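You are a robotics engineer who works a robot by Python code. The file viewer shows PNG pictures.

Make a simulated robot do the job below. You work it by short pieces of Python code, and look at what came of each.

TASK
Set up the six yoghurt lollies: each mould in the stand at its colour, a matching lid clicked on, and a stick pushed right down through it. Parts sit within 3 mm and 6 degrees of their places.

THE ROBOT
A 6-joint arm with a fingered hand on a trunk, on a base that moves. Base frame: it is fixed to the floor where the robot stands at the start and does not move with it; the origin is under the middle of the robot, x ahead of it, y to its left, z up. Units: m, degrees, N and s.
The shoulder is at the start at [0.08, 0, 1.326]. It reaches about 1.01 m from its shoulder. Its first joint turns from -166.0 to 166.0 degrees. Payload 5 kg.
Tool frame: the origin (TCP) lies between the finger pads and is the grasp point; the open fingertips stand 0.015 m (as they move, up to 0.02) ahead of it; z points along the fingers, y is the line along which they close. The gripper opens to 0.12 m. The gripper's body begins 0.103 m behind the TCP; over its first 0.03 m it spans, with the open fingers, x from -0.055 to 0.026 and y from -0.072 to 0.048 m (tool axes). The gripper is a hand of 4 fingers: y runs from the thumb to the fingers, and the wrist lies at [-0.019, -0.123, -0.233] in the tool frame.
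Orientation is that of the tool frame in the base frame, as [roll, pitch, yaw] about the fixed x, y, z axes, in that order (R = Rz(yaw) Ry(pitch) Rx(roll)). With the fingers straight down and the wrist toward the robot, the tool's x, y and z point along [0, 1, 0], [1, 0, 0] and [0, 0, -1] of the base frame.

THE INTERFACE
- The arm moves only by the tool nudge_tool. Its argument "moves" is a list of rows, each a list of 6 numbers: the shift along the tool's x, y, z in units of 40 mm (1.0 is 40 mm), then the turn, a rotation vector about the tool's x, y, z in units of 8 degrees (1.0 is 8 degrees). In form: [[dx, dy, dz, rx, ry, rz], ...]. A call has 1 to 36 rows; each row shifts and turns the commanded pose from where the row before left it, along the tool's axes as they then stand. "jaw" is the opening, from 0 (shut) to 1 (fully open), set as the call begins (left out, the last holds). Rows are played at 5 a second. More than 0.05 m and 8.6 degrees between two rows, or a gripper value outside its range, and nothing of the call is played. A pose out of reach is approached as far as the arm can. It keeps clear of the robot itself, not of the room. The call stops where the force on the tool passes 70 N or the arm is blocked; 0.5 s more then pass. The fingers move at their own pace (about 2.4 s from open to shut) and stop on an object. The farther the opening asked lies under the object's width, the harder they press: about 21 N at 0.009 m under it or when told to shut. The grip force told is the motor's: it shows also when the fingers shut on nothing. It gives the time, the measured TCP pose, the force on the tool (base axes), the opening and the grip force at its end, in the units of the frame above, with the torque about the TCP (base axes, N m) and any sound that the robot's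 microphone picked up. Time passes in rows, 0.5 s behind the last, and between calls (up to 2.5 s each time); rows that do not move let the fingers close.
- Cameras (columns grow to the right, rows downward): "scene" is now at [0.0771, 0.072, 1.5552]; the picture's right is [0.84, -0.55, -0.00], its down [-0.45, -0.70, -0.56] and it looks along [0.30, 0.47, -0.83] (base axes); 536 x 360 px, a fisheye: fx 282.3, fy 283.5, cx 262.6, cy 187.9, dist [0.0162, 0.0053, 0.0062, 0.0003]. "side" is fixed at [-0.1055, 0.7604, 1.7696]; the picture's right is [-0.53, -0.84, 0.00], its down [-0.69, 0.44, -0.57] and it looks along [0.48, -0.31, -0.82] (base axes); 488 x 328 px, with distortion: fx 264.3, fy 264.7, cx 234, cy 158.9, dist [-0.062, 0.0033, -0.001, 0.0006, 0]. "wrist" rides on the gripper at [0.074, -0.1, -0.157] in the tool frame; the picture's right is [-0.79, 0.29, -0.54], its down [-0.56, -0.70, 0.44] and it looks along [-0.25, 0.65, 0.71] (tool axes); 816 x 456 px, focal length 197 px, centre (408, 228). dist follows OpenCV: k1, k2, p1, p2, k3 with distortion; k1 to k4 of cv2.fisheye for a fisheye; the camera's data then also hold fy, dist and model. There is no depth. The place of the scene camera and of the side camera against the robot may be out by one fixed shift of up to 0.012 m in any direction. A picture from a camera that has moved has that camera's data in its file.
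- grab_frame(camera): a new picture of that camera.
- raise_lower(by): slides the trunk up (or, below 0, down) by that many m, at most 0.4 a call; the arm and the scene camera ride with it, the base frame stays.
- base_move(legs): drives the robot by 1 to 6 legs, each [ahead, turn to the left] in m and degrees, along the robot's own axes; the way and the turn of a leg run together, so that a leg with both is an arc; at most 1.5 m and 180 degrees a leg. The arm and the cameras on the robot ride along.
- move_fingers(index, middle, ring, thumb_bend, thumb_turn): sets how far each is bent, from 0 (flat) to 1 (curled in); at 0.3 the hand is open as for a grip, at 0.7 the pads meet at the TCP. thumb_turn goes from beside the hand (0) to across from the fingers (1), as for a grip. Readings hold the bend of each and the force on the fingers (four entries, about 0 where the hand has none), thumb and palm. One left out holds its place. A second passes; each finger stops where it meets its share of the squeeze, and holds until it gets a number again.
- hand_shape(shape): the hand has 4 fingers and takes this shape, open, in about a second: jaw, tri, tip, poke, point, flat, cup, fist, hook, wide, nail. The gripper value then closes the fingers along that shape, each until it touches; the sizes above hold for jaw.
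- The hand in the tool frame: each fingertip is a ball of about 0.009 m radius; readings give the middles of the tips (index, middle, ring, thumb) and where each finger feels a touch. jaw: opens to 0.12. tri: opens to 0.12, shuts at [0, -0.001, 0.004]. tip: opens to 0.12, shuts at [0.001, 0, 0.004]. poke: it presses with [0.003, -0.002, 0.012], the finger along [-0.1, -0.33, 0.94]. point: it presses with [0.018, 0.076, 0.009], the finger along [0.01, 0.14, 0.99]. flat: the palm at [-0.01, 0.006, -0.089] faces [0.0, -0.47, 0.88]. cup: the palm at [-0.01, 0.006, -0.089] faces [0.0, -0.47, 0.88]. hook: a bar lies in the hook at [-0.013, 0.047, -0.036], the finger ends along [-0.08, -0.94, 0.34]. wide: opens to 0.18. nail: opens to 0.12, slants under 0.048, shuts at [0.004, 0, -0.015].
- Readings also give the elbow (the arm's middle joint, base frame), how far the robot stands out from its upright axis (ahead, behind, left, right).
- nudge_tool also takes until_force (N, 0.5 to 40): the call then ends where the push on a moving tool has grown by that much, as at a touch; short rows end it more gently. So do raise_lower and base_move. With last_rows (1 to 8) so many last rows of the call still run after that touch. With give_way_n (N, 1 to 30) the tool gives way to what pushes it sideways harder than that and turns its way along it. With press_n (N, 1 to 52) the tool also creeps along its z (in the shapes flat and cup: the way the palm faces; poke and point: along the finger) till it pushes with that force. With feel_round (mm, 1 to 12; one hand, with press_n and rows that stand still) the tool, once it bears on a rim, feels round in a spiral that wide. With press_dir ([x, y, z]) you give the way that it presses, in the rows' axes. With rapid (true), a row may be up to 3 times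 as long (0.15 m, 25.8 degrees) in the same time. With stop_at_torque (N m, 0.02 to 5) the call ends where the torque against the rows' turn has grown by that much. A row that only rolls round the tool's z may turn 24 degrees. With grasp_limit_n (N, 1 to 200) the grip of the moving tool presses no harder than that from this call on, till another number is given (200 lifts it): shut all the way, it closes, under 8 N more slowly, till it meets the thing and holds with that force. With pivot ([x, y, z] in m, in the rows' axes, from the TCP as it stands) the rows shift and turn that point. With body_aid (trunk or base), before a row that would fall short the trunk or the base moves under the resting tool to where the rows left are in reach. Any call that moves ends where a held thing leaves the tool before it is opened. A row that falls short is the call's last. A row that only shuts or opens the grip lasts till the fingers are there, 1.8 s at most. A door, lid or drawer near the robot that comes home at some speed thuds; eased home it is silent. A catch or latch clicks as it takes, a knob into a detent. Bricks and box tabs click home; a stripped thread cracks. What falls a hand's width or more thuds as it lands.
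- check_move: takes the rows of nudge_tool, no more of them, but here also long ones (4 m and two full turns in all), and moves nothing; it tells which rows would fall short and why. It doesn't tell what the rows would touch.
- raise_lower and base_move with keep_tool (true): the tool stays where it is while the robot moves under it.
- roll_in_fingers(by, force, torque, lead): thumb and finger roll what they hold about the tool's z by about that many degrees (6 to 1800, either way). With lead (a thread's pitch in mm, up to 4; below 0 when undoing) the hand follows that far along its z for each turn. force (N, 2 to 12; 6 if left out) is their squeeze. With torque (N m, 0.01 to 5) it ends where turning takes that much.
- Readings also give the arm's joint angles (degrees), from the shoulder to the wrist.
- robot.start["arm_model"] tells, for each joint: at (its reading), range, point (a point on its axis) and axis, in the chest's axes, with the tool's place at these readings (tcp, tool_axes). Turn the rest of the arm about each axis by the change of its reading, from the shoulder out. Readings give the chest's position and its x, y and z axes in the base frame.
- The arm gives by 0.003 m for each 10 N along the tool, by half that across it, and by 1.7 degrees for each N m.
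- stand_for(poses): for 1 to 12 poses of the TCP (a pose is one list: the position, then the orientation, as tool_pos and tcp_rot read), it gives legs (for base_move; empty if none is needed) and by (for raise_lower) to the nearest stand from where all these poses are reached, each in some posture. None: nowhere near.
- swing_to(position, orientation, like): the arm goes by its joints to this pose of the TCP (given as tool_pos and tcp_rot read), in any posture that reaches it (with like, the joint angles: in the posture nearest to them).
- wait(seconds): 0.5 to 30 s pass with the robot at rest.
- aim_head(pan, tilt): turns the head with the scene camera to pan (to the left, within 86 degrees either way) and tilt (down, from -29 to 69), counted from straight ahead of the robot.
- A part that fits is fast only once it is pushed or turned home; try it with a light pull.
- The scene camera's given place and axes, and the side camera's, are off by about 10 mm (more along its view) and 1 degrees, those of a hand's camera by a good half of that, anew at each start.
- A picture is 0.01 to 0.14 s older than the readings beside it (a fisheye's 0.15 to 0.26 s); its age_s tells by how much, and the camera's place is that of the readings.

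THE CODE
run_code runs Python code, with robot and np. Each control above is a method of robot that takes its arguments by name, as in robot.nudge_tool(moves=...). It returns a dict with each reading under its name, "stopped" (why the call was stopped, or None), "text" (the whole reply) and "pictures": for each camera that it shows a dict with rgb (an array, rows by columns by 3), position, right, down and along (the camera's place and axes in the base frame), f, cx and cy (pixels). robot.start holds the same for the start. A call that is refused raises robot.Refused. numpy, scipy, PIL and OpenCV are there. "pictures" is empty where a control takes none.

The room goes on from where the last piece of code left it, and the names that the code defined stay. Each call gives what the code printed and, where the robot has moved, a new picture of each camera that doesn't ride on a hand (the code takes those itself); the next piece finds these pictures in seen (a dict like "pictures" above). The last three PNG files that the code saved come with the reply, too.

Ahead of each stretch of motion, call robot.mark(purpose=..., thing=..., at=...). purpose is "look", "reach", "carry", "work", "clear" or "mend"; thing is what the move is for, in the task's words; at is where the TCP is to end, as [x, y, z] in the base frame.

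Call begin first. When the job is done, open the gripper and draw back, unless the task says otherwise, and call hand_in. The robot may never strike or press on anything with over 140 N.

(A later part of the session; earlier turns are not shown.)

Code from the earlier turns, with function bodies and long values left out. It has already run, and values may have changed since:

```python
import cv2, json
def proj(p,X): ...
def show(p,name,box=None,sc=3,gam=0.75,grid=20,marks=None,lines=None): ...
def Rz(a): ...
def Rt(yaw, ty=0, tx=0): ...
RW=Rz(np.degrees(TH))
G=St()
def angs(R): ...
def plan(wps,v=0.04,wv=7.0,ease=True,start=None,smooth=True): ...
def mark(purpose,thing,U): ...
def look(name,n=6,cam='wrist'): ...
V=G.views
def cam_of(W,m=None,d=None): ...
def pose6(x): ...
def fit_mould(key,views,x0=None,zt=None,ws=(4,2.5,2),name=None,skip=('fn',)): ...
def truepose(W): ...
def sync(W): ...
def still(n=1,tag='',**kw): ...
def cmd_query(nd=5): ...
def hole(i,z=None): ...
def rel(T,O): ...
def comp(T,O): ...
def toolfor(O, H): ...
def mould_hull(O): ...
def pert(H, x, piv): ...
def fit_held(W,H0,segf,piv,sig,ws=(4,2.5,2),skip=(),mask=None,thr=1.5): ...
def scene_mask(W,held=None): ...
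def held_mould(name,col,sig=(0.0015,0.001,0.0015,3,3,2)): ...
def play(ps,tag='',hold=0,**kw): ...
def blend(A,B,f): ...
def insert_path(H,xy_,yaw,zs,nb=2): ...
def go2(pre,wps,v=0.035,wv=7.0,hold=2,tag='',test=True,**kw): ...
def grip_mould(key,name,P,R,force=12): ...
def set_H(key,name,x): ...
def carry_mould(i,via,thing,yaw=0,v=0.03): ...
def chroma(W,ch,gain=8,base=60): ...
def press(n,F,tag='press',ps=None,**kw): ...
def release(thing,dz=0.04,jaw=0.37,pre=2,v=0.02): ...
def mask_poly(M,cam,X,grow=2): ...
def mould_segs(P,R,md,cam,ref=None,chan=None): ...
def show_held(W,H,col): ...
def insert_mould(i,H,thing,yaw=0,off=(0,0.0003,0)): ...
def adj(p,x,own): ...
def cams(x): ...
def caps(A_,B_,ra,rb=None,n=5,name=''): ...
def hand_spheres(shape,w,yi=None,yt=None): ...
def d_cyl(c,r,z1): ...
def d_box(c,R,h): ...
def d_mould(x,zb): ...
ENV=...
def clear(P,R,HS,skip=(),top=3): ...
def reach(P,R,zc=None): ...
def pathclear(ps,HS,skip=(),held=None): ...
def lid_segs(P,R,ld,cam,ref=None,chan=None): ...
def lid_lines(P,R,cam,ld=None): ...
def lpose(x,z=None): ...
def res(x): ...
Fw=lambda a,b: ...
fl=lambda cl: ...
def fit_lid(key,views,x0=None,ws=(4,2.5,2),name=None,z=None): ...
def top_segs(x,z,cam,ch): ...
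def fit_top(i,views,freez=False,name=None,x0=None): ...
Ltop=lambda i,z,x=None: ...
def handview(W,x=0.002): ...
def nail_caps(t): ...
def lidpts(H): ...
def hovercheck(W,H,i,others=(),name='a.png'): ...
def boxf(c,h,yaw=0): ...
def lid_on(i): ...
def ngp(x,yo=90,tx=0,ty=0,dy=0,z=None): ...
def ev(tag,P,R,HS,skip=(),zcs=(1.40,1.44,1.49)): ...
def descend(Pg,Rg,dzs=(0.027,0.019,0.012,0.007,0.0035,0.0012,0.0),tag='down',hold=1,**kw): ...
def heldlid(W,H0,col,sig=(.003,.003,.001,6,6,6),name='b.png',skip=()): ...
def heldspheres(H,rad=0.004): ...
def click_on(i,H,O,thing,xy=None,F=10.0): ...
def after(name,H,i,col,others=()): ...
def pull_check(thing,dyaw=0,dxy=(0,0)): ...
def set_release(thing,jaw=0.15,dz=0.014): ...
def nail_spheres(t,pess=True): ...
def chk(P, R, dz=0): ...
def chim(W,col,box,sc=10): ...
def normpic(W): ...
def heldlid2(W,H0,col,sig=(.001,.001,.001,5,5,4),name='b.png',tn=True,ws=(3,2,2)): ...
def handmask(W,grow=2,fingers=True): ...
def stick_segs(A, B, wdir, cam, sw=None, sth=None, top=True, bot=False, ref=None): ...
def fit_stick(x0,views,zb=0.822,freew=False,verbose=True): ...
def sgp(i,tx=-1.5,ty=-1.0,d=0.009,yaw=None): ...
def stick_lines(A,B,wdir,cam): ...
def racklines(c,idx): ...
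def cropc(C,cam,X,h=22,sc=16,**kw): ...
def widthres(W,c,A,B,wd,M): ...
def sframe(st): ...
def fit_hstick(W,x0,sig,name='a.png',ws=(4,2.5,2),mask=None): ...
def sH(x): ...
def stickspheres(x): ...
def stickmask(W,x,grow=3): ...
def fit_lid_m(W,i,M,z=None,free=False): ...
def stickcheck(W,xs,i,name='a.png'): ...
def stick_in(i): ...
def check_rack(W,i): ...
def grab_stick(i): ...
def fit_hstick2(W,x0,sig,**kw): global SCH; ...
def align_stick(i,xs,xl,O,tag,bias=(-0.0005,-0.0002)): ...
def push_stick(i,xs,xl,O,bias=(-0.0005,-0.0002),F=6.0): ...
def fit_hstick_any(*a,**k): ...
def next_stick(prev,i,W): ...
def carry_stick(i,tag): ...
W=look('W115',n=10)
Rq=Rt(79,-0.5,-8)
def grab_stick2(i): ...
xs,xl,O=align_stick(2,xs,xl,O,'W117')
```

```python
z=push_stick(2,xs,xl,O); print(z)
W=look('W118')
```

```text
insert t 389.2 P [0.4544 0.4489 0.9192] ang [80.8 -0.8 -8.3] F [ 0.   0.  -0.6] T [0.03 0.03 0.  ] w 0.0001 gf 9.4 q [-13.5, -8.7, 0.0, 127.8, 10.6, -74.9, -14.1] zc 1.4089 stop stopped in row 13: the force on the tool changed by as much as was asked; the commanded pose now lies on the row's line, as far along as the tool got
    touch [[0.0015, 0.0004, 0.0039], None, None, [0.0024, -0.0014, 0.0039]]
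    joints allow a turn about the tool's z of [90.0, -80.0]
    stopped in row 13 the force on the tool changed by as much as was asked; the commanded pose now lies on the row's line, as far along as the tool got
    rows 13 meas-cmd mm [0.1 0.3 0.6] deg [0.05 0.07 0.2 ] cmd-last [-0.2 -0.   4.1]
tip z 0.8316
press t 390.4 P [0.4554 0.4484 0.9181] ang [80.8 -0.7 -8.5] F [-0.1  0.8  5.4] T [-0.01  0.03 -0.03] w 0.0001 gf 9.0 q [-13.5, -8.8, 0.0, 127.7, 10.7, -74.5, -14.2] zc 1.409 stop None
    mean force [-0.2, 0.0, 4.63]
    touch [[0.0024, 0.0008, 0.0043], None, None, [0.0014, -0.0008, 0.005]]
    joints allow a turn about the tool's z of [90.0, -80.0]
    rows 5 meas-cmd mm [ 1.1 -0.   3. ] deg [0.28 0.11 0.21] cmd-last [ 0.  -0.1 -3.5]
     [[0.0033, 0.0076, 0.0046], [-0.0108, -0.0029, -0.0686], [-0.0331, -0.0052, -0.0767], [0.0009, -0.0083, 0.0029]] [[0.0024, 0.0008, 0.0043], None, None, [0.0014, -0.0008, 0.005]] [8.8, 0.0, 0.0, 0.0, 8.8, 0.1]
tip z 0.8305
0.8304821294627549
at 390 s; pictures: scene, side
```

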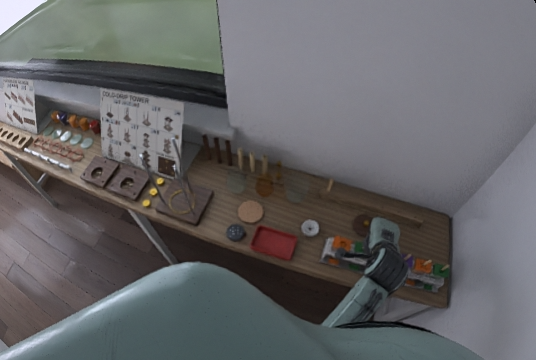

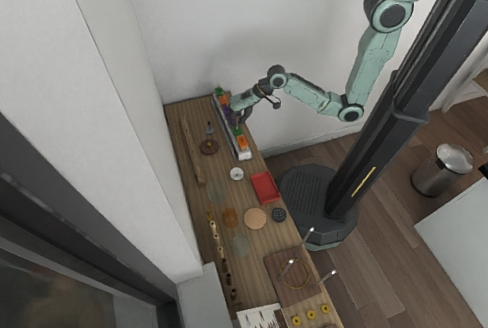

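```python
print(list(ENV.keys()))
Pg,Rg=sgp(1,tx=-6.0,ty=-0.8,yaw=81.0); print('cam at',Pg+Rg@np.array([0.074,-0.1,-0.157]))
c=cam_of(W)
def ring(u,v,r,z): 
    a=np.linspace(0,2*np.pi,25); return proj(c,np.c_[u+r*np.cos(a),v+r*np.sin(a),np.full(25,z)])
show(W,'a.png',(100,20,500,330),sc=3,gam=0.7,lines=[ring(0.22,0.64,0.03,0.791),ring(0.22,0.64,0.03,0.89),ring(0.22,0.64,0.03,0.98)])
```

```text
['rod1', 'rod2', 'rod3', 'card', 'sill', 'jar', 'amber', 'glass', 'board', 'wallB', 'wallR', 'pin', 'valve', 'standtop', 'standbase', 'T1', 'T2', 'T3', 'L0', 'L1', 'L2', 'stick1', 'm3', 'm4', 'm5', 'm6', 'm1', 'm2', 'rack', 'funnel', 'woodlid', 'knob', 'sieve', 'lid4', 'col4', 'lid3', 'col3', 'lid1', 'col1', 'lid2', 'col2', 'lid6', 'col6', 'lid5', 'col5', 's_in6', 's_in5', 's_in4', 's_in3']
cam at [0.2159 0.5598 1.0346]
at 390 s; pictures: a.png
```

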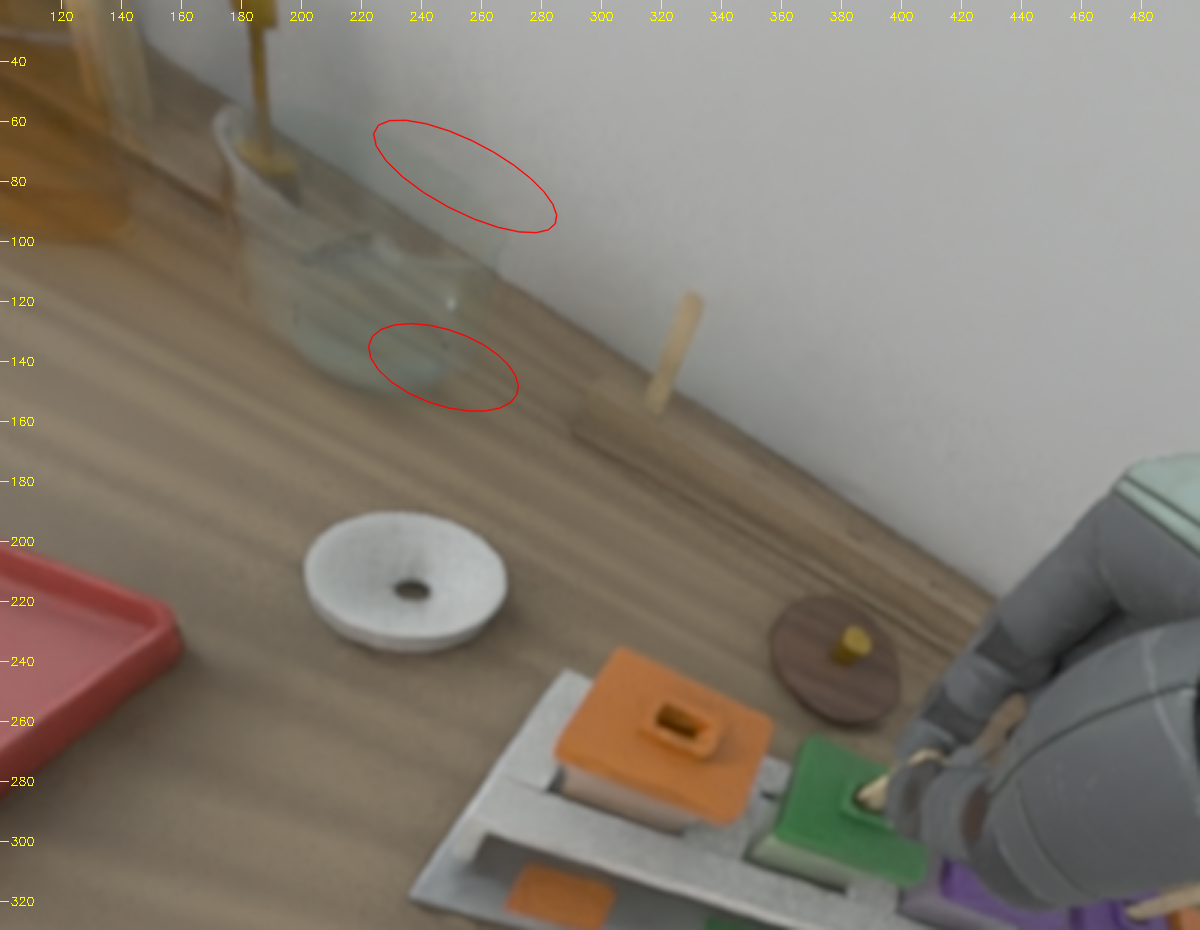

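```python
r=next_stick(2,1,W)
```

```text
stick 1 top moved px [0.25 0.68]
release t 394.1 P [0.4554 0.4478 0.9489] ang [80.7 -0.9 -8.2] F [-0.7 -0.2  0.1] T [ 0.01 -0.01 -0.01] w 0.0173 gf 0.0 q [-13.4, -6.8, 0.0, 131.4, 10.4, -80.3, -13.2] zc 1.409 stop None
    joints allow a turn about the tool's z of [80.0, -70.0]
    rows 7 meas-cmd mm [ 1.  -1.1  0.9] deg [-0.05 -0.04  0.11] cmd-last [0. 0. 0.]
[(10.5, 'stick1', 'thumb', 11), (16.5, 's_in2', 'thumb', 0), (27.5, 'wallB', 'index', 11), (54.9, 'col2', 'thumb', 0), (59.2, 'lid2', 'thumb', 0)]
reach t 396.9 P [0.3067 0.6629 0.91  ] ang [81.1 -0.9 -6. ] F [-0.   0.2 -0.2] T [-0.   -0.03  0.04] w 0.0173 gf 0.0 q [-40.9, 17.8, 0.0, 95.0, -9.2, -70.6, 11.1] zc 1.409 stop None
    joints allow a turn about the tool's z of [130.0, -130.0]
    rows 12 meas-cmd mm [-2.4  0.9 -1.9] deg [-0.02 -0.1   0.1 ] cmd-last [0. 0. 0.]
down t 398.0 P [0.3089 0.6629 0.8903] ang [81.1 -0.9 -6.1] F [ 0.1  0.  -0.4] T [0.01 0.   0.02] w 0.0173 gf 0.1 q [-40.7, 16.8, 0.0, 92.9, -9.2, -67.5, 11.4] zc 1.409 stop None
    joints allow a turn about the tool's z of [120.0, -130.0]
    rows 4 meas-cmd mm [-0.3  0.6  0.4] deg [ 0.08 -0.11  0.1 ] cmd-last [0. 0. 0.]
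    [[0.002, 0.0168, 0.0053], [-0.0114, -0.0042, -0.0562], [-0.0328, -0.0089, -0.0664], [0.0003, -0.0184, 0.0018]] [0.0, 0.0, 0.0, 0.1, 0.1, 0.0]
pinch t 400.1 P [0.3092 0.6631 0.8899] ang [81.1 -0.9 -6.1] F [ 0.  -0.1 -0.6] T [ 0.02 -0.01  0.01] w 0.0 gf 9.0 q [-40.6, 16.8, 0.0, 92.8, -9.2, -67.4, 11.4] zc 1.409 stop None
    mean force [-0.11, -0.03, 0.15]
    touch [[0.0024, 0.0, 0.0045], None, None, [0.0017, -0.0024, 0.0035]]
    joints allow a turn about the tool's z of [120.0, -130.0]
    tips [[0.0028, 0.0054, 0.0047], [-0.0112, -0.0042, -0.0688], [-0.0328, -0.0072, -0.0752], [0.0001, -0.0105, 0.0032]] ff [7.3, 0.1, 0.0, 0.1, 7.4, 0.1]
at 400 s; pictures: scene, side
```

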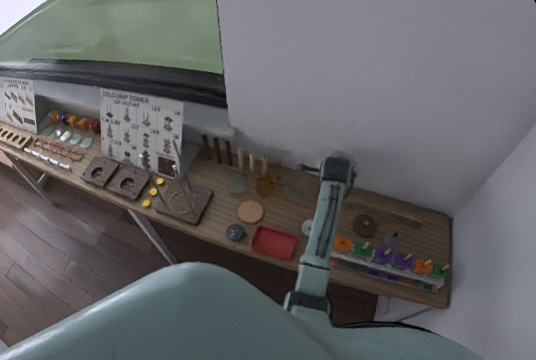

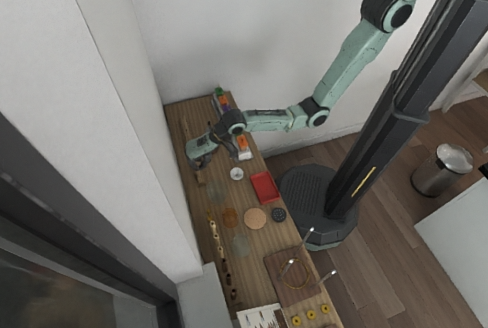

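```python
xs,xl,O=carry_stick(1,'W119')
```

```text
[(31.6, 'wallB', 'index', 0), (63.0, 'rack', 'thumb', 0)] [(8.2, 'col1', 'stick', 9), (12.7, 'lid1', 'stick', 9), (17.7, 'm1', 'stick', 9)]
carry t 403.4 P [0.3854 0.4514 0.9827] ang [79.7  0.5 -7.7] F [ 0.6 -0.3  0.6] T [-0.01 -0.03  0.01] w 0.0 gf 9.0 q [-26.6, -5.9, 0.0, 137.7, 1.2, -87.3, -0.6] zc 1.409 stop None
    mean force [0.42, -0.34, 0.48]
    touch [[0.0015, 0.0003, 0.0036], None, None, [0.0016, -0.0028, 0.0051]]
    joints allow a turn about the tool's z of [60.0, -70.0]
    rows 16 meas-cmd mm [-1.1 -0.  -0. ] deg [ 0.13  0.18 -0.23] cmd-last [0. 0. 0.]
[[0.0028, 0.0054, 0.0047], [-0.011, -0.0035, -0.0694], [-0.0333, -0.0057, -0.0771], [0.0001, -0.0105, 0.0032]] [7.3, 0.0, 0.0, 0.0, 7.2, 0.1]
stick [ 0.0011 -0.0013 -0.0058  8.283   2.233  -9.596   0.0935] tip [ 0.0044 -0.0134  0.0867] n [20, 31, 2]
cam fit n 67 rms 0.28 d [-0.3 -0.6  0.1 -0.6 -0.6 -0.3]
lid [ 0.3848  0.4493 -1.9928  0.8822] off hole [ 1.1 -0.8] | tip [0.3799 0.4504 0.8955] rot [-0.2  2.8 -0.5] tip-lid mm [-5.   1.1] true-cmd [-1.3 -0.2  0.4]
at 403 s; pictures: scene, side, b.png, a.png
```

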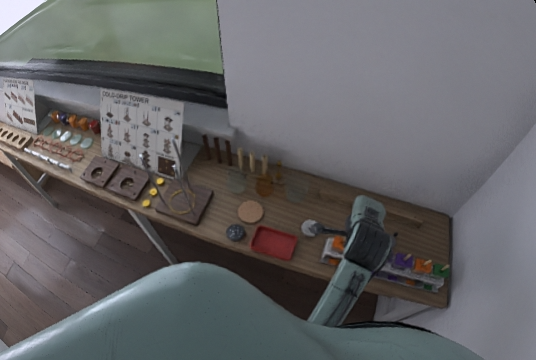

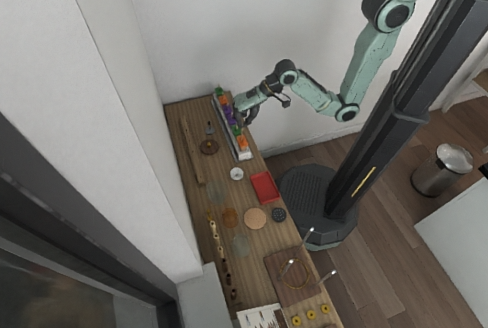

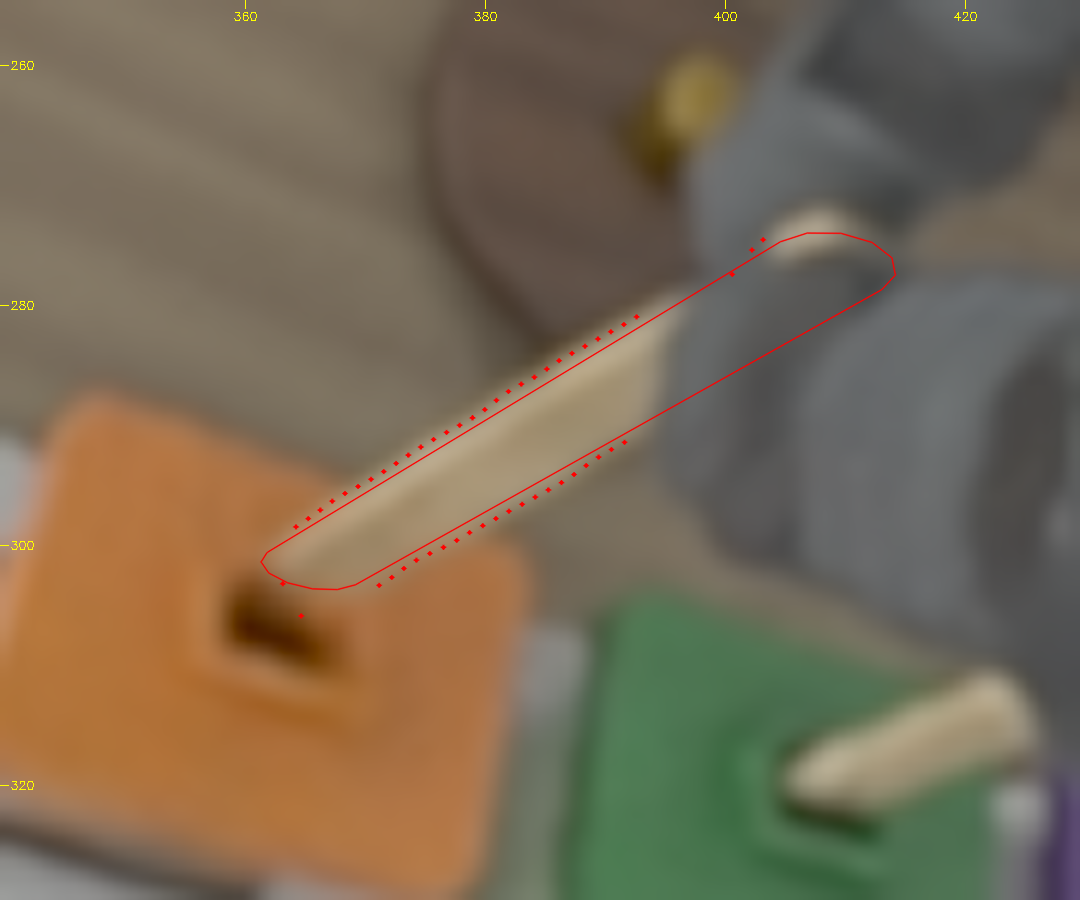

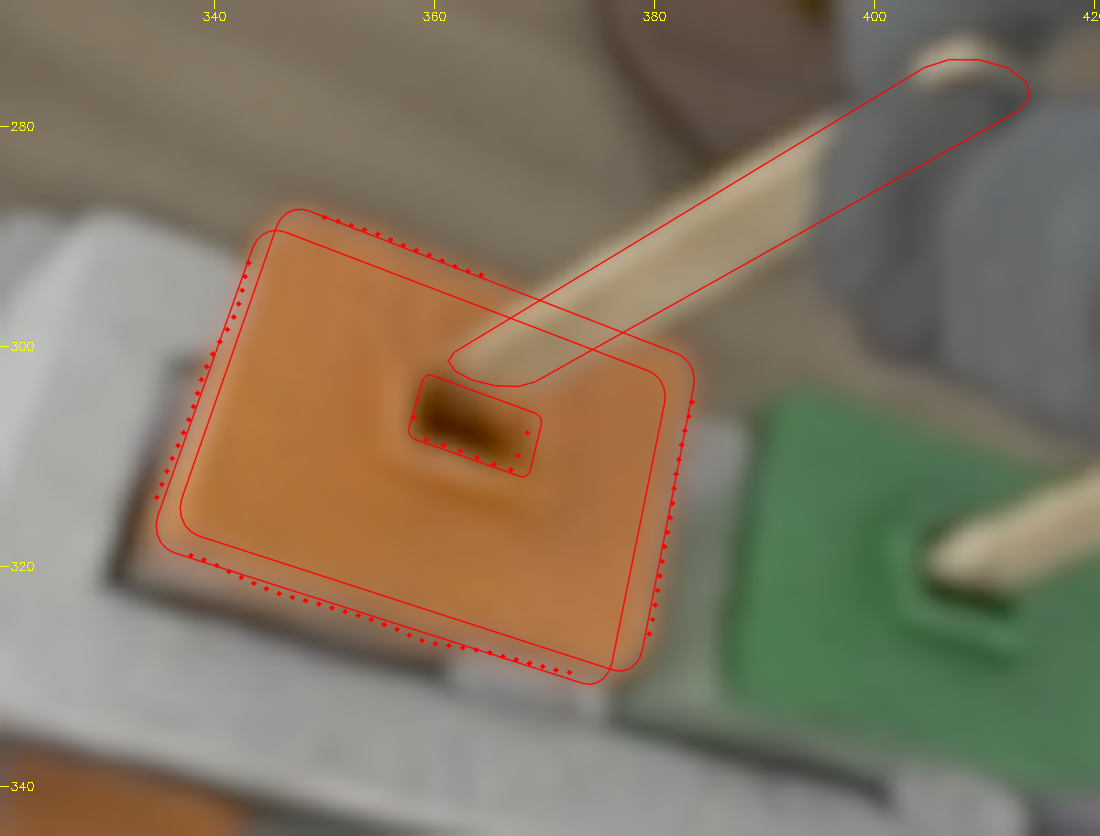

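```python
xs,xl,O=align_stick(1,xs,xl,O,'W120',bias=(-0.0005,0.0001))
```

```text
align t 404.3 P [0.3848 0.451  0.9802] ang [80.1 -2.3 -8.6] F [-0.3 -0.5  7.2] T [ 0.03  0.02 -0.01] w 0.0 gf 9.2 q [-28.5, -7.0, 0.0, 137.7, -1.9, -85.1, -1.2] zc 1.4102 stop None
    touch [[0.0018, -0.0006, 0.0043], None, None, [0.0011, -0.002, 0.0042]]
    joints allow a turn about the tool's z of [70.0, -70.0]
    rows 3 meas-cmd mm [-1.3  1.   3.4] deg [ 0.3  -0.13 -0.04] cmd-last [0. 0. 0.]
stick [ 0.0013 -0.0012 -0.0058  8.238   3.0613 -9.5086  0.0935] tip [ 0.0057 -0.0132  0.0866] n [22, 29, 2]
cam fit n 65 rms 0.26 d [ 0.1 -0.4  0.2 -0.4 -0.8 -0.4]
lid [ 0.3846  0.4496 -2.5549  0.8822] off hole [ 0.8 -0.5] | tip [0.3832 0.4508 0.8925] rot [ 0.4  0.6 -0.1] tip-lid mm [-1.3  1.2] true-cmd [-0.8  0.7  3.5]
at 404 s; pictures: scene, side, a.png
```

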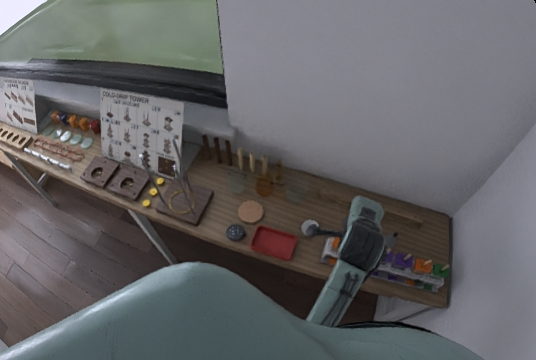

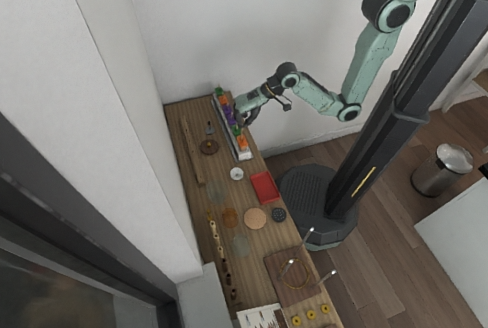

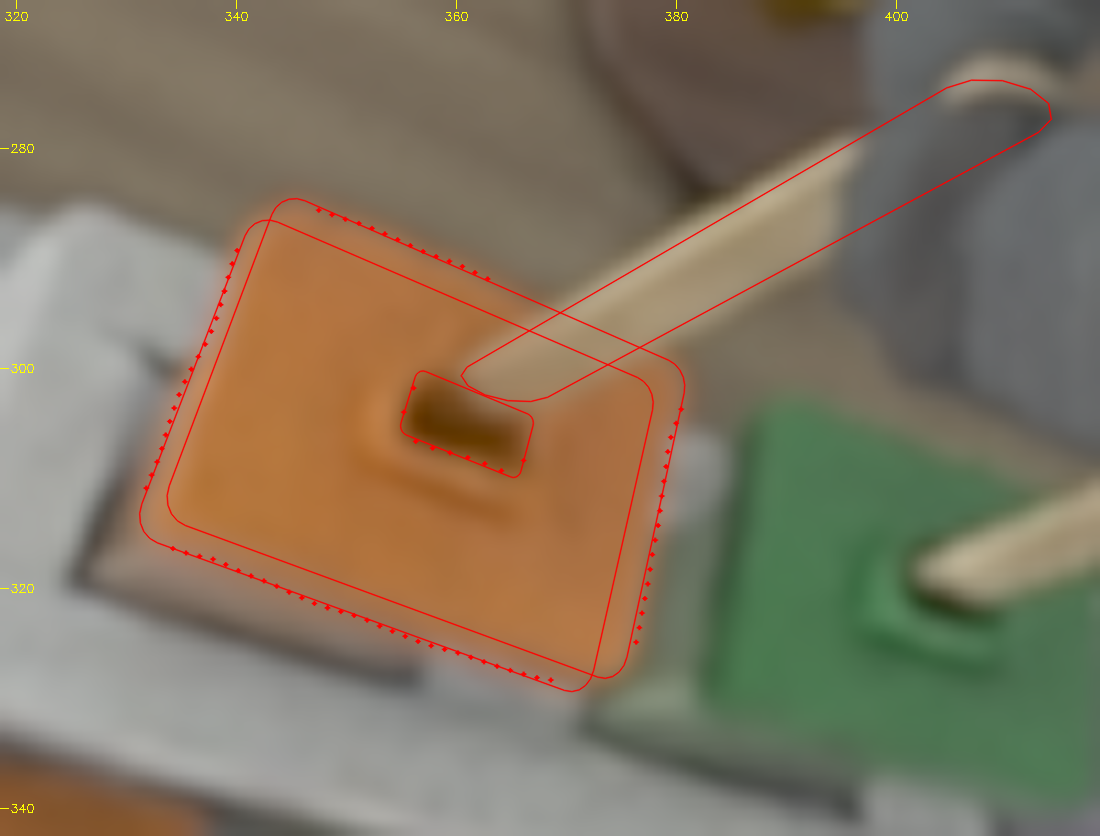

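```python
W=look('W121',n=24)
ims=[]
for k in ('W109','W112','W117','W121'):
    I=V[k]['f32'][290:320,345:385]; I=cv2.resize(I,None,fx=14,fy=14,interpolation=cv2.INTER_CUBIC); ims.append(np.clip(255*(np.clip(I,0,255)/200)**0.8,0,255).astype(np.uint8))
from PIL import Image
Image.fromarray(np.vstack([np.hstack(ims[:2]),np.hstack(ims[2:])])).save('a.png')
```

```text
at 404 s; pictures: a.png
```

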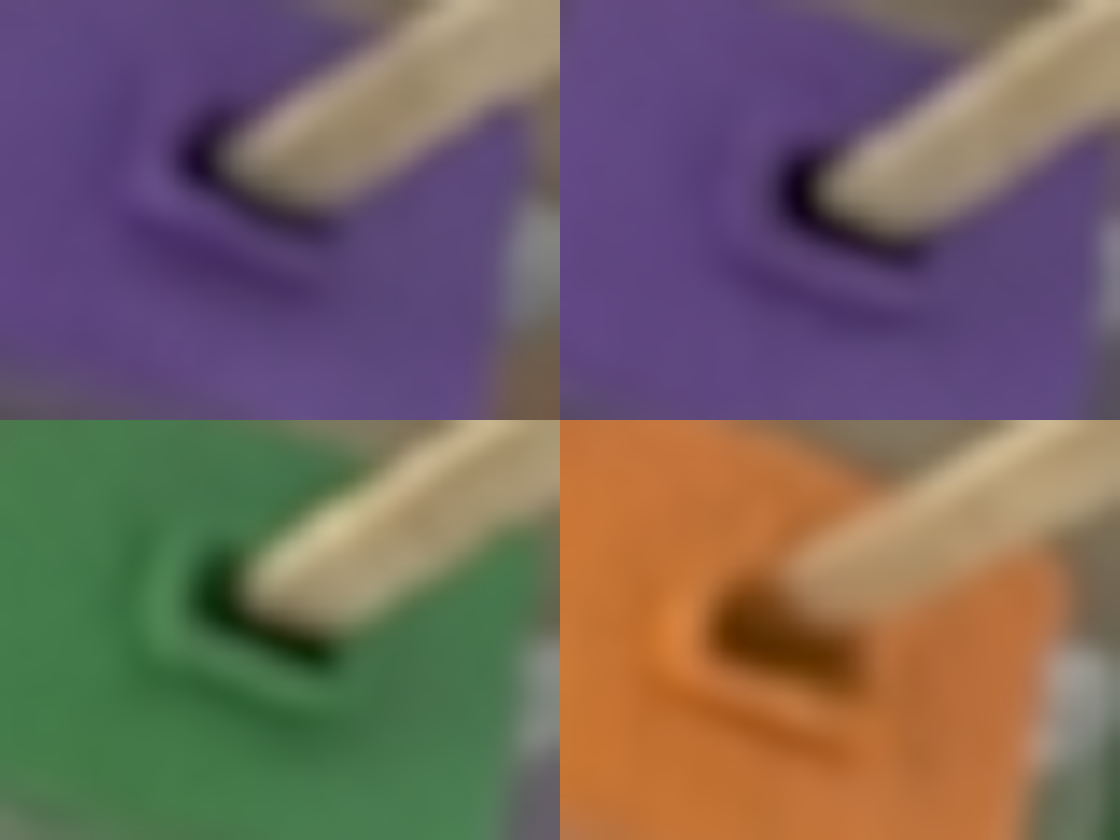

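```python
P,R=G.cmd; R2=Rz(-1.3)@R; H=sH(xs); Oc=comp((P,R),H)
T1=(P+[0,-0.0002,0.0045],R); O2=(Oc[0]+[-0.0002,-0.0028,0.0048],Rz(-1.3)@Oc[1]); T2=toolfor(O2,H)
mark('mend','stick',T2[0])
r=play([T1,blend(T1,T2,0.6),T2],'shift',hold=1)
W=look('W122',n=16); xs=fit_hstick2(W,xs,[.0003,.0003,.0003,3,3,1,1e-5],name=None); xl,O=stickcheck(W,xs,1)
```

```text
shift t 405.1 P [0.3857 0.4473 0.9807] ang [79.  -2.3 -8.5] F [0.2 0.1 0.1] T [0.03 0.05 0.02] w 0.0 gf 9.3 q [-29.0, -7.3, 0.0, 138.3, -3.0, -85.5, -0.1] zc 1.41 stop None
    touch [[0.0016, 0.0005, 0.0047], None, None, [0.0019, -0.0021, 0.0037]]
    joints allow a turn about the tool's z of [70.0, -70.0]
    rows 4 meas-cmd mm [-0.3  0.2 -0.9] deg [ 0.19 -0.11  0.15] cmd-last [0. 0. 0.]
stick [ 0.0014 -0.0011 -0.0058  6.4584  3.0368 -9.4495  0.0935] tip [ 0.0058 -0.0105  0.087 ] n [22, 29, 2]
cam fit n 62 rms 0.27 d [-0.3 -0.2  0.1 -0.2 -0.5  0.1]
lid [ 0.385   0.4495 -2.0257  0.8822] off hole [ 1.3 -0.6] | tip [0.3834 0.4502 0.8931] rot [ 2.1  0.4 -1.2] tip-lid mm [-1.6  0.8] true-cmd [-0.7  0.3 -0.7]
at 405 s; pictures: scene, side, a.png
```

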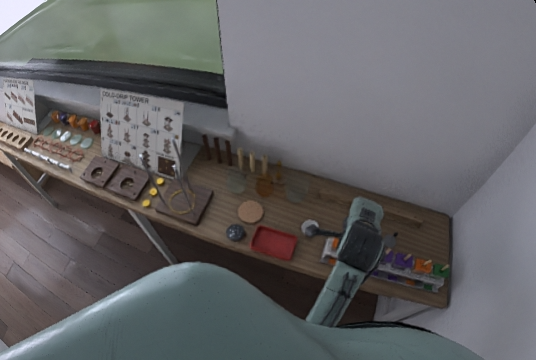

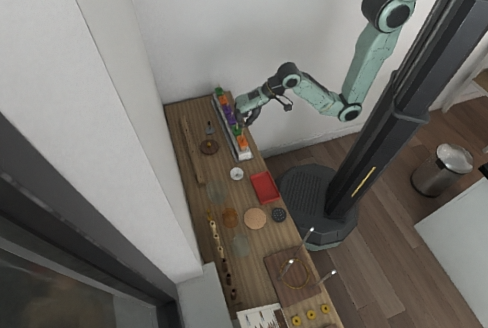

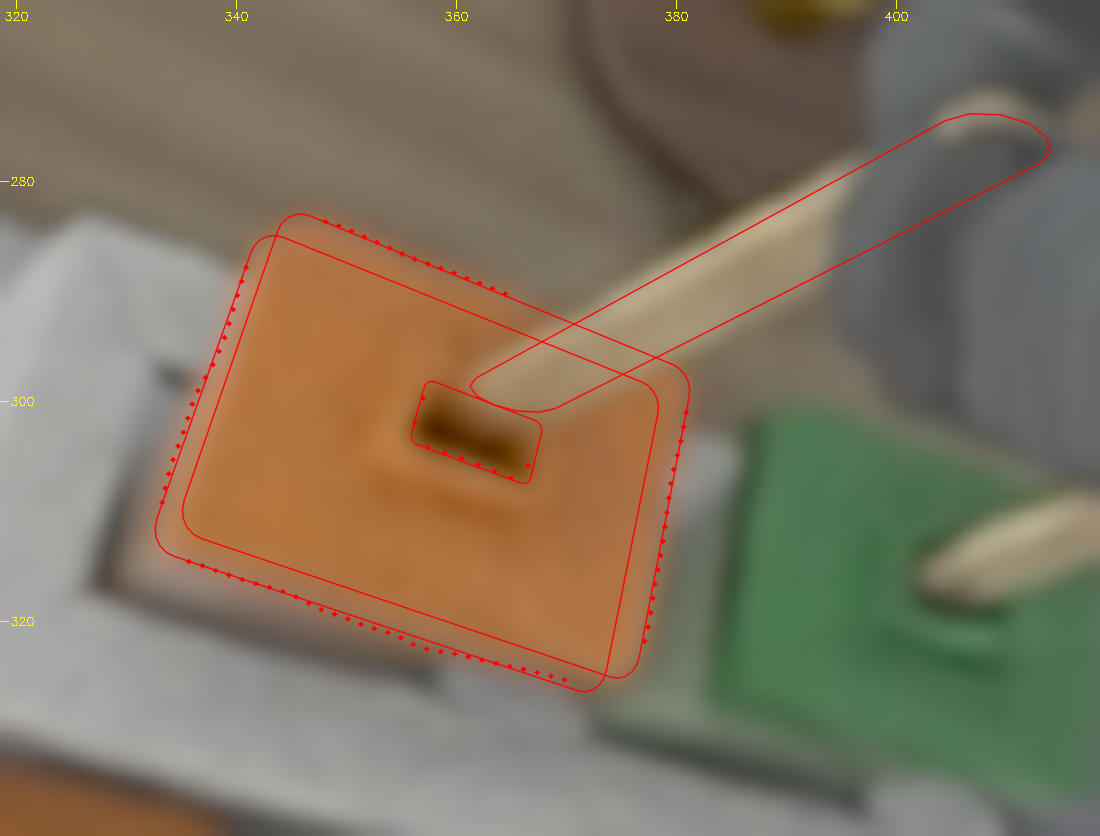

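```python
P,R=G.cmd; print(P,angs(R),G.r['t'])
T=(P+[0,0,0.0028],R); mark('mend','stick',T[0])
r=play([T],'lift',hold=1)
W=look('W123',n=16); xs=fit_hstick2(W,xs,[.0003,.0003,.0003,3,3,1,1e-5],name=None); xl,O=stickcheck(W,xs,1)
```

```text
[0.386  0.4471 0.9816] [78.8543 -2.2252 -8.2872] 405.1
lift t 405.8 P [0.3846 0.4465 0.9835] ang [79.  -2.3 -8.4] F [-0.6  0.5 -0.5] T [-0.   -0.03  0.  ] w 0.0 gf 9.1 q [-29.0, -6.9, 0.0, 138.6, -3.0, -86.3, -0.1] zc 1.4085 stop None
    touch [[0.0023, 0.0004, 0.0041], None, None, [0.0027, -0.0018, 0.0039]]
    joints allow a turn about the tool's z of [60.0, -70.0]
    rows 2 meas-cmd mm [-1.4 -0.6 -0.9] deg [ 0.1  -0.1   0.15] cmd-last [0. 0. 0.]
stick [ 0.0014 -0.0011 -0.0058  8.151   2.3518 -9.7857  0.0935] tip [ 0.0048 -0.013   0.0867] n [22, 30, 2]
cam fit n 62 rms 0.24 d [ 0.2  0.5  0.4  0.5 -1.2  0.3]
lid [ 0.3848  0.4493 -2.4099  0.8822] off hole [ 1.1 -0.7] | tip [0.3837 0.4474 0.8965] rot [ 0.3 -0.  -0.9] tip-lid mm [-1.1 -1.9] true-cmd [-1.   0.1 -0.1]
at 406 s; pictures: scene, side, a.png
```

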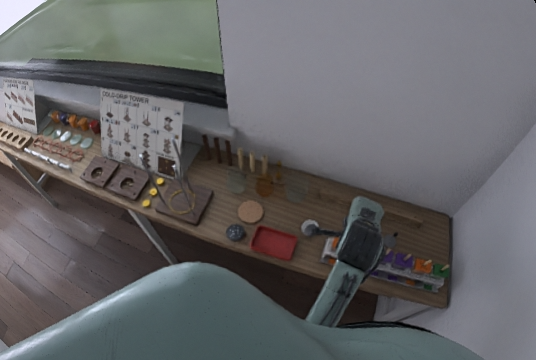

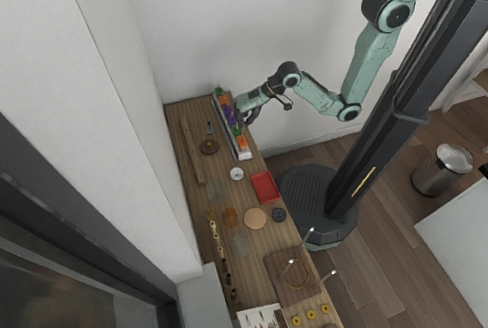

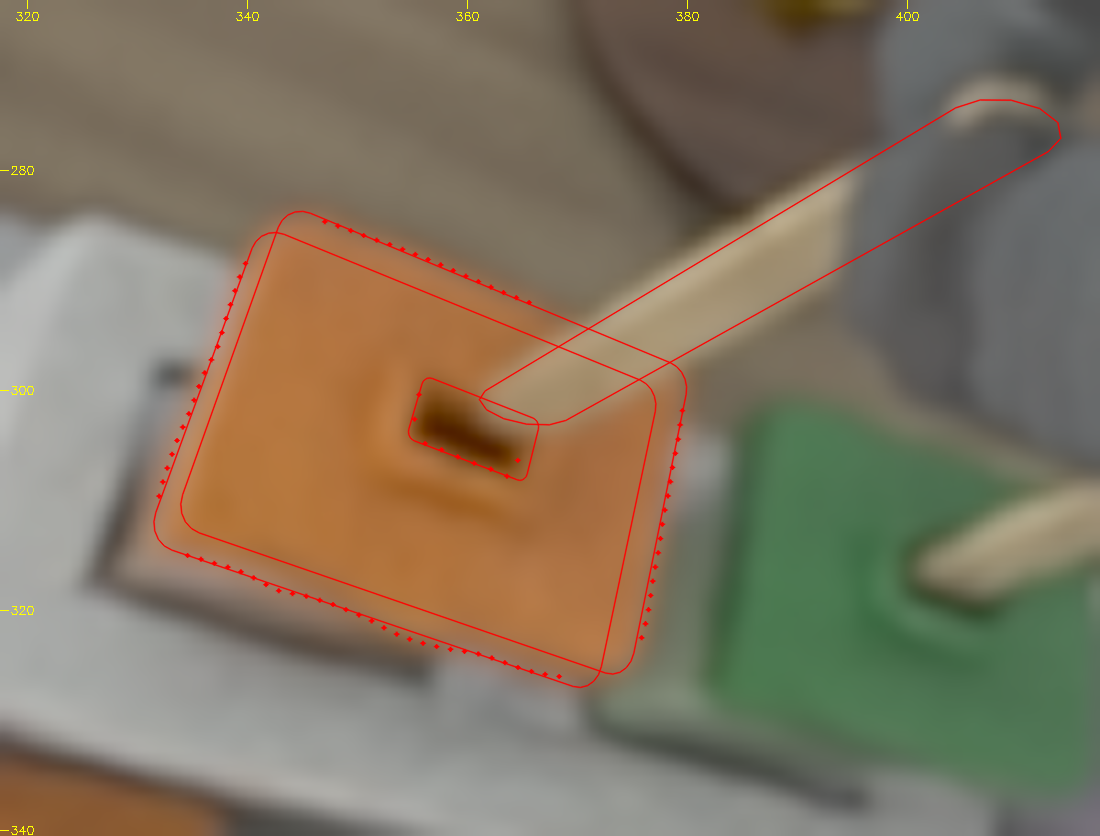

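```python
z=push_stick(1,xs,xl,O,bias=(-0.0014,-0.0018)); print(z)
W=look('W124')
```

```text
insert t 409.6 P [0.3862 0.4472 0.9193] ang [79.  -2.3 -8.4] F [0.5 0.1 0.5] T [0.   0.   0.03] w 0.0 gf 8.9 q [-28.9, -12.2, 0.0, 130.9, -3.0, -73.4, 0.5] zc 1.4084 stop stopped in row 13: the force on the tool changed by as much as was asked; the commanded pose now lies on the row's line, as far along as the tool got
    touch [[0.0019, 0.0005, 0.0039], None, None, [0.0023, -0.0022, 0.0036]]
    joints allow a turn about the tool's z of [80.0, -90.0]
    stopped in row 13 the force on the tool changed by as much as was asked; the commanded pose now lies on the row's line, as far along as the tool got
    rows 13 meas-cmd mm [ 0.1  0.8 -0. ] deg [ 0.09 -0.07  0.15] cmd-last [ 0.2 -0.8  3.9]
tip z 0.8315
press t 410.7 P [0.3849 0.4465 0.9179] ang [79.  -2.3 -8.6] F [0.6 0.6 5.1] T [-0.03 -0.01  0.01] w 0.0 gf 8.2 q [-29.1, -12.4, 0.0, 130.7, -3.1, -72.7, 0.7] zc 1.4085 stop None
    mean force [-0.06, 0.02, 4.67]
    touch [[0.0021, 0.0001, 0.0041], None, None, [0.0026, -0.0023, 0.004]]
    joints allow a turn about the tool's z of [80.0, -90.0]
    rows 5 meas-cmd mm [-0.9  0.7  3.8] deg [ 0.28 -0.09  0.14] cmd-last [-0.3 -0.6 -5.2]
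     [[0.0028, 0.0077, 0.0051], [-0.011, -0.0035, -0.0694], [-0.0313, -0.005, -0.0787], [0.0012, -0.0086, 0.003]] [[0.0021, 0.0001, 0.0041], None, None, [0.0026, -0.0023, 0.004]] [9.0, 0.0, 0.0, 0.0, 8.3, 0.0]
tip z 0.8301
0.8301205552769363
at 411 s; pictures: scene, side
```

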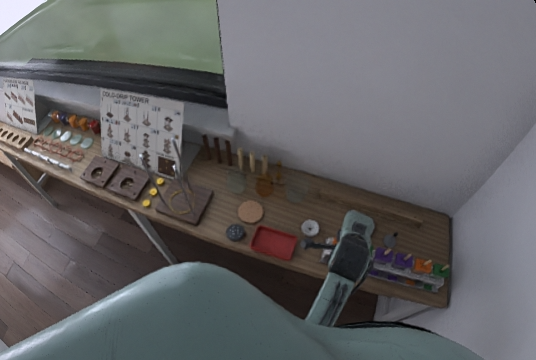

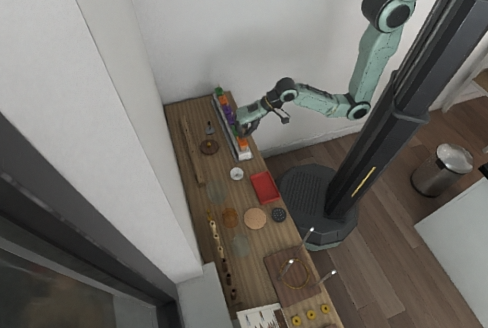

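```python
for k in ('m1','lid1','col1','standtop','standbase','rack','s_in3'): print(k,ENV[k])
print({k:(np.round(v,4) if isinstance(v,(np.ndarray,float)) else type(v).__name__) for k,v in vars(G).items() if k not in ('r','views')})
show(W,'a.png',(230,200,620,456),sc=3,gam=0.65)
```

```text
m1 <function d_box.<locals>.f at 0x7f38c0474fe0>
lid1 <function boxf.<locals>.f at 0x7f38c03a9440>
col1 <function boxf.<locals>.f at 0x7f38c0382ca0>
standtop <function d_box.<locals>.f at 0x7f38c048e8e0>
standbase <function d_box.<locals>.f at 0x7f38c048e020>
rack <function d_box.<locals>.f at 0x7f38c0480680>
s_in3 <function boxf.<locals>.f at 0x7f38d12c7f60>
{'log': 'list', 'cmd': 'tuple', 'm': array([-0.0005,  0.0129,  0.0056,  0.0085, -0.0067, -0.0019,  0.    ,  0.    ,  0.    ,  0.    ]), 'st': array([ 0.5539,  0.4483, -0.0103,  0.0681,  0.0231,  0.0141,  0.8401,  0.2075,  0.028 ,  0.7984, -0.0309,  0.0159,  0.0077]), 'occ': 'dict', 'zt': np.float64(0.7915), 'md': array([0.0185, 0.0105, 0.0221, 0.0125, 0.0708, 0.024 , 0.0145, 0.0765, 0.003 , 0.008 , 0.0032]), 'M': 'dict', 'zb': np.float64(0.7927), 'occupied': 'dict', 'H': 'tuple', 'psi': np.float64(-0.5885), 'zs': np.float64(0.8007), 'xs': array([ 0.0087, -0.0031,  0.0004, -0.0019, -0.0053,  0.0081, -0.0036, -0.0084, -0.0023, -0.002 ,  0.0089, -0.0023, -0.0005, -0.0006,  0.0002,  0.001 , -0.0041,
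        0.0015]), 'ld': array([0.0277, 0.0183, 0.0073, 0.003 , 0.0045, 0.0075, 0.0036, 0.01  , 0.006 ]), 'zl': np.float64(0.7988), 'L': 'dict', 'sw': np.float64(0.005), 'H2': 'tuple', 'lidz': np.float64(0.8822), 'tn': array([[ 0.0042,  0.018 , -0.0147],
       [-0.0107, -0.005 , -0.056 ],
       [-0.0328, -0.0092, -0.0648],
       [ 0.003 , -0.0195, -0.0169]]), 'setz': np.float64(0.8765), 'sth': np.float64(0.0013), 'S': 'dict', 'SL': np.float64(0.0935), 'ssig': 'list', 'xs_': array([ 0.0018, -0.0021, -0.0055,  5.9621, -0.5215, -8.7717,  0.0935]), 'xnom': array([  0.0016,  -0.0012,  -0.0058,   7.6   ,  -0.3   , -10.    ,   0.0935])}
at 411 s; pictures: a.png
```

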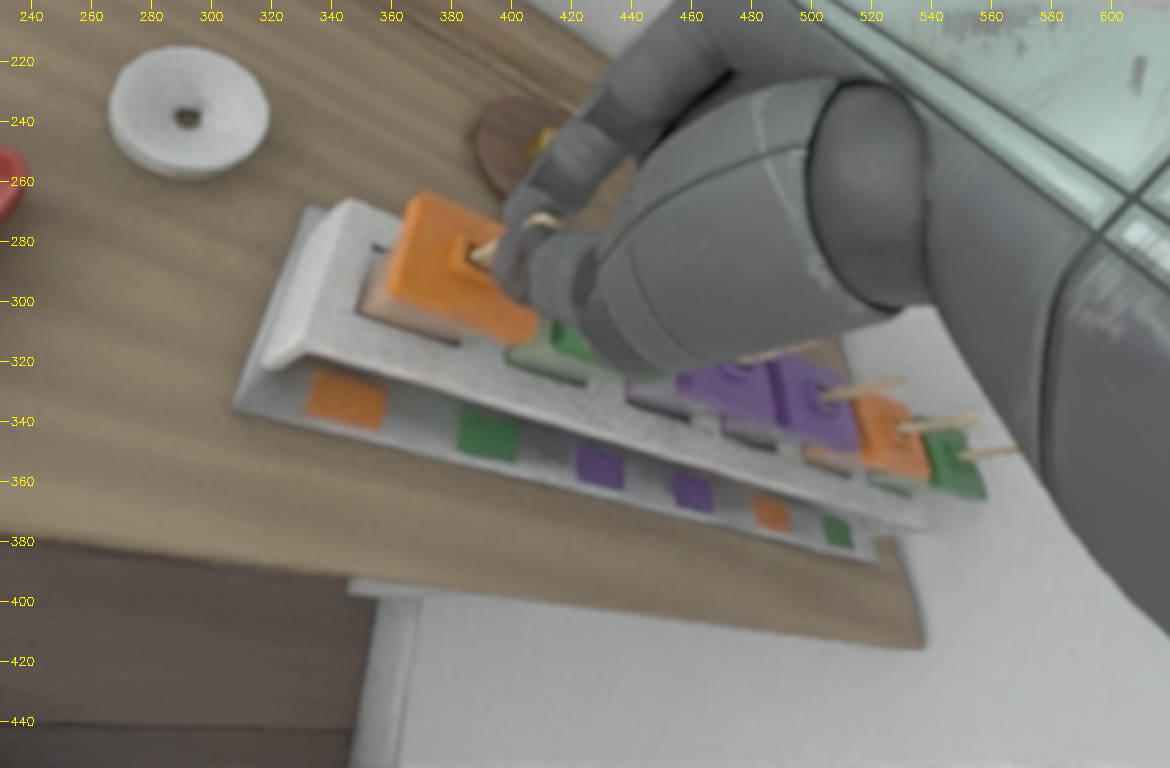

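```python
print(len(G.log),type(G.log[0]))
e=G.log[-1]; print(e.keys() if isinstance(e,dict) else [type(a) for a in e])
def getr(e):
    if isinstance(e,dict): return '',e
    tag=[a for a in e if isinstance(a,str)]; r=[a for a in e if isinstance(a,dict)]; return (tag[0] if tag else ''),(r[0] if r else None)
for e in G.log:
    tag,r=getr(e)
    if r is None or 'ft_force' not in r: continue
    snd=[l for l in r.get('text','').split('\n') if 'sound' in l or 'heard' in l]
    if r['t']>150 and (abs(r['ft_force'][2])>3 or snd):
        print(tag,r['t'],np.round(RW.T@np.array(r['tool_pos']),4),r['ft_force'],r.get('mean force'),snd)
```

```text
191 <class 'dict'>
dict_keys(['stopped', 'text', 't', 'tool_pos', 'tcp_rot', 'ft_force', 'mean force', 'ft_torque', 'grip_width', 'grip_force', 'shape', 'bend', 'finger forces', 'fingertips', 'touch', 'joint angles', 'elbow', "joints allow a turn about the tool's z of", 'trunk travel left (down, up)', 'robot x, y, heading', 'stands out', 'chest position', 'chest axes', 'head pan, tilt'])
 150.3 [0.6497 0.5464 0.8059] [-0.7, 2.7, 5.3] [0.32, 1.72, 3.82] []
 177.3 [0.6542 0.5406 0.7924] [0.3, -1.2, 3.3] [0.05, -0.45, 2.92] []
 183.7 [0.5923 0.4488 0.8762] [-2.0, -0.9, 6.3] [-1.05, -0.38, 4.79] ['heard: snap']
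 184.9 [0.5916 0.45   0.875 ] [-2.0, -0.7, 14.7] [-2.06, -0.53, 11.56] []
 187.2 [0.5934 0.4502 0.8771] [1.2, -0.1, 5.4] None []
 194.9 [0.3685 0.5336 0.7939] [0.7, -0.3, 6.5] None []
 197.2 [0.3695 0.5341 0.7947] [0.9, -0.1, 5.4] [0.84, -0.53, 4.58] []
 204.5 [0.5237 0.4545 0.8783] [-0.9, -1.8, 11.6] [-0.85, -0.87, 8.43] ['heard: snap']
 226.2 [0.3857 0.4499 0.8788] [0.0, 0.5, 2.1] [0.05, 0.05, 1.22] ['heard: snap']
 227.5 [0.3859 0.45   0.8785] [0.2, -0.9, 7.2] [1.02, -0.98, 6.92] []
 247.0 [0.4544 0.4514 0.8759] [1.1, -0.8, 9.1] [0.94, -0.71, 6.46] ['heard: snap']
 249.2 [0.4535 0.4523 0.8772] [-0.1, 0.2, 3.3] None []
 258.3 [0.7608 0.5306 0.7939] [0.0, -1.0, 4.6] [0.31, -0.5, 4.6] []
 265.0 [0.7246 0.4493 0.876 ] [0.1, 1.5, 8.0] [-0.27, -0.09, 6.28] ['heard: snap']
 267.0 [0.7247 0.4489 0.8789] [-0.5, -0.1, 4.3] None []
 276.0 [0.7648 0.6625 0.792 ] [-0.5, -0.6, 3.3] [-0.22, 0.1, 3.1] []
 283.0 [0.6552 0.4481 0.8765] [-1.4, -0.6, 8.7] [-1.04, -0.56, 6.73] ['heard: snap']
 308.1 [0.7266 0.4492 0.9188] [0.4, -1.1, 6.4] [-0.24, 0.04, 5.34] []
 309.6 [0.7259 0.4493 0.9159] [-3.5, -0.7, 13.5] [-2.07, -1.31, 10.96] []
 313.4 [0.725  0.4493 0.9144] [-1.3, 0.3, 3.6] None []
 332.3 [0.6578 0.4472 0.9174] [0.2, -0.2, 5.2] [0.06, 0.0, 4.37] []
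 350.8 [0.5902 0.4495 0.9174] [-0.5, -0.7, 5.4] [0.08, -0.56, 4.05] []
 369.5 [0.5215 0.4509 0.9181] [-0.3, -0.5, 6.2] [-0.17, -0.71, 4.45] []
 390.4 [0.4554 0.4484 0.9181] [0.1, 0.8, 5.4] [-0.2, 0.0, 4.63] []
 404.3 [0.3848 0.451  0.9802] [-0.4, -0.4, 7.2] None []
 410.7 [0.3849 0.4465 0.9179] [0.7, 0.4, 5.1] [-0.06, 0.02, 4.67] []
at 411 s; pictures: none, as the robot has not moved
```

```python
P,R=G.cmd; up=np.array([P[0],P[1]+0.0005,0.948]); up2=up+[-0.004,0.0,0.018]
Pf=np.array([0.30,0.465,1.045]); Rf=Rt(79,0,-5); print(chk(Pf,Rf),reach(Pf,Rf))
mark('clear','stick',Pf)
go2(2,[(up,R),(up2,R)],v=0.016,hold=0,jaw=0.14,tag='release'); stick_in(1)
W=look('W125',n=16)
ps,_=plan([(up2+[-0.02,0.004,0.035],R),(Pf,Rf)],0.02); print(pathclear(ps,hand_spheres('tip',0.12))[:3])
go2(0,[(up2+[-0.02,0.004,0.035],R),(Pf,Rf)],v=0.02,hold=3,jaw=1.0,tag='back')
W2=look('W126',n=16)
show(V['W125'],'a.png',(270,220,600,420),sc=4,gam=0.65); show(W2,'b.png',(340,240,600,420),sc=5,gam=0.65)
```

```text
ok (array([ -44.,    5.,  141.,  -12., -105.,   10.]), np.float64(0.0))
release t 414.7 P [0.3805 0.4471 0.9687] ang [79.2 -2.4 -8.4] F [-0.9  0.2 -0.2] T [0.   0.   0.01] w 0.0152 gf 0.0 q [-30.0, -8.7, 0.0, 137.0, -3.7, -83.0, 0.8] zc 1.4085 stop None
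    joints allow a turn about the tool's z of [70.0, -70.0]
    rows 8 meas-cmd mm [-1.3  0.8  2.7] deg [ 0.06 -0.15  0.33] cmd-last [0. 0. 0.]
[(65.2, 's_in1', 'middle', 0), (75.9, 's_in2', 'ring', 0), (83.1, 'lid1', 'thumb', 0)]
back t 416.9 P [0.2993 0.4662 1.0449] ang [78.9 -0.  -5.1] F [-0.3  0.1 -0.6] T [ 0.02 -0.03 -0.02] w 0.1101 gf 0.2 q [-44.6, 4.7, 0.0, 140.9, -12.2, -104.5, 10.2] zc 1.4085 stop None
    mean force [-0.08, 0.39, -0.24]
    joints allow a turn about the tool's z of [30.0, -60.0]
    rows 11 meas-cmd mm [-0.7  1.2 -0.1] deg [ 0.1  -0.02 -0.1 ] cmd-last [0. 0. 0.]
at 417 s; pictures: scene, side, a.png, b.png
```

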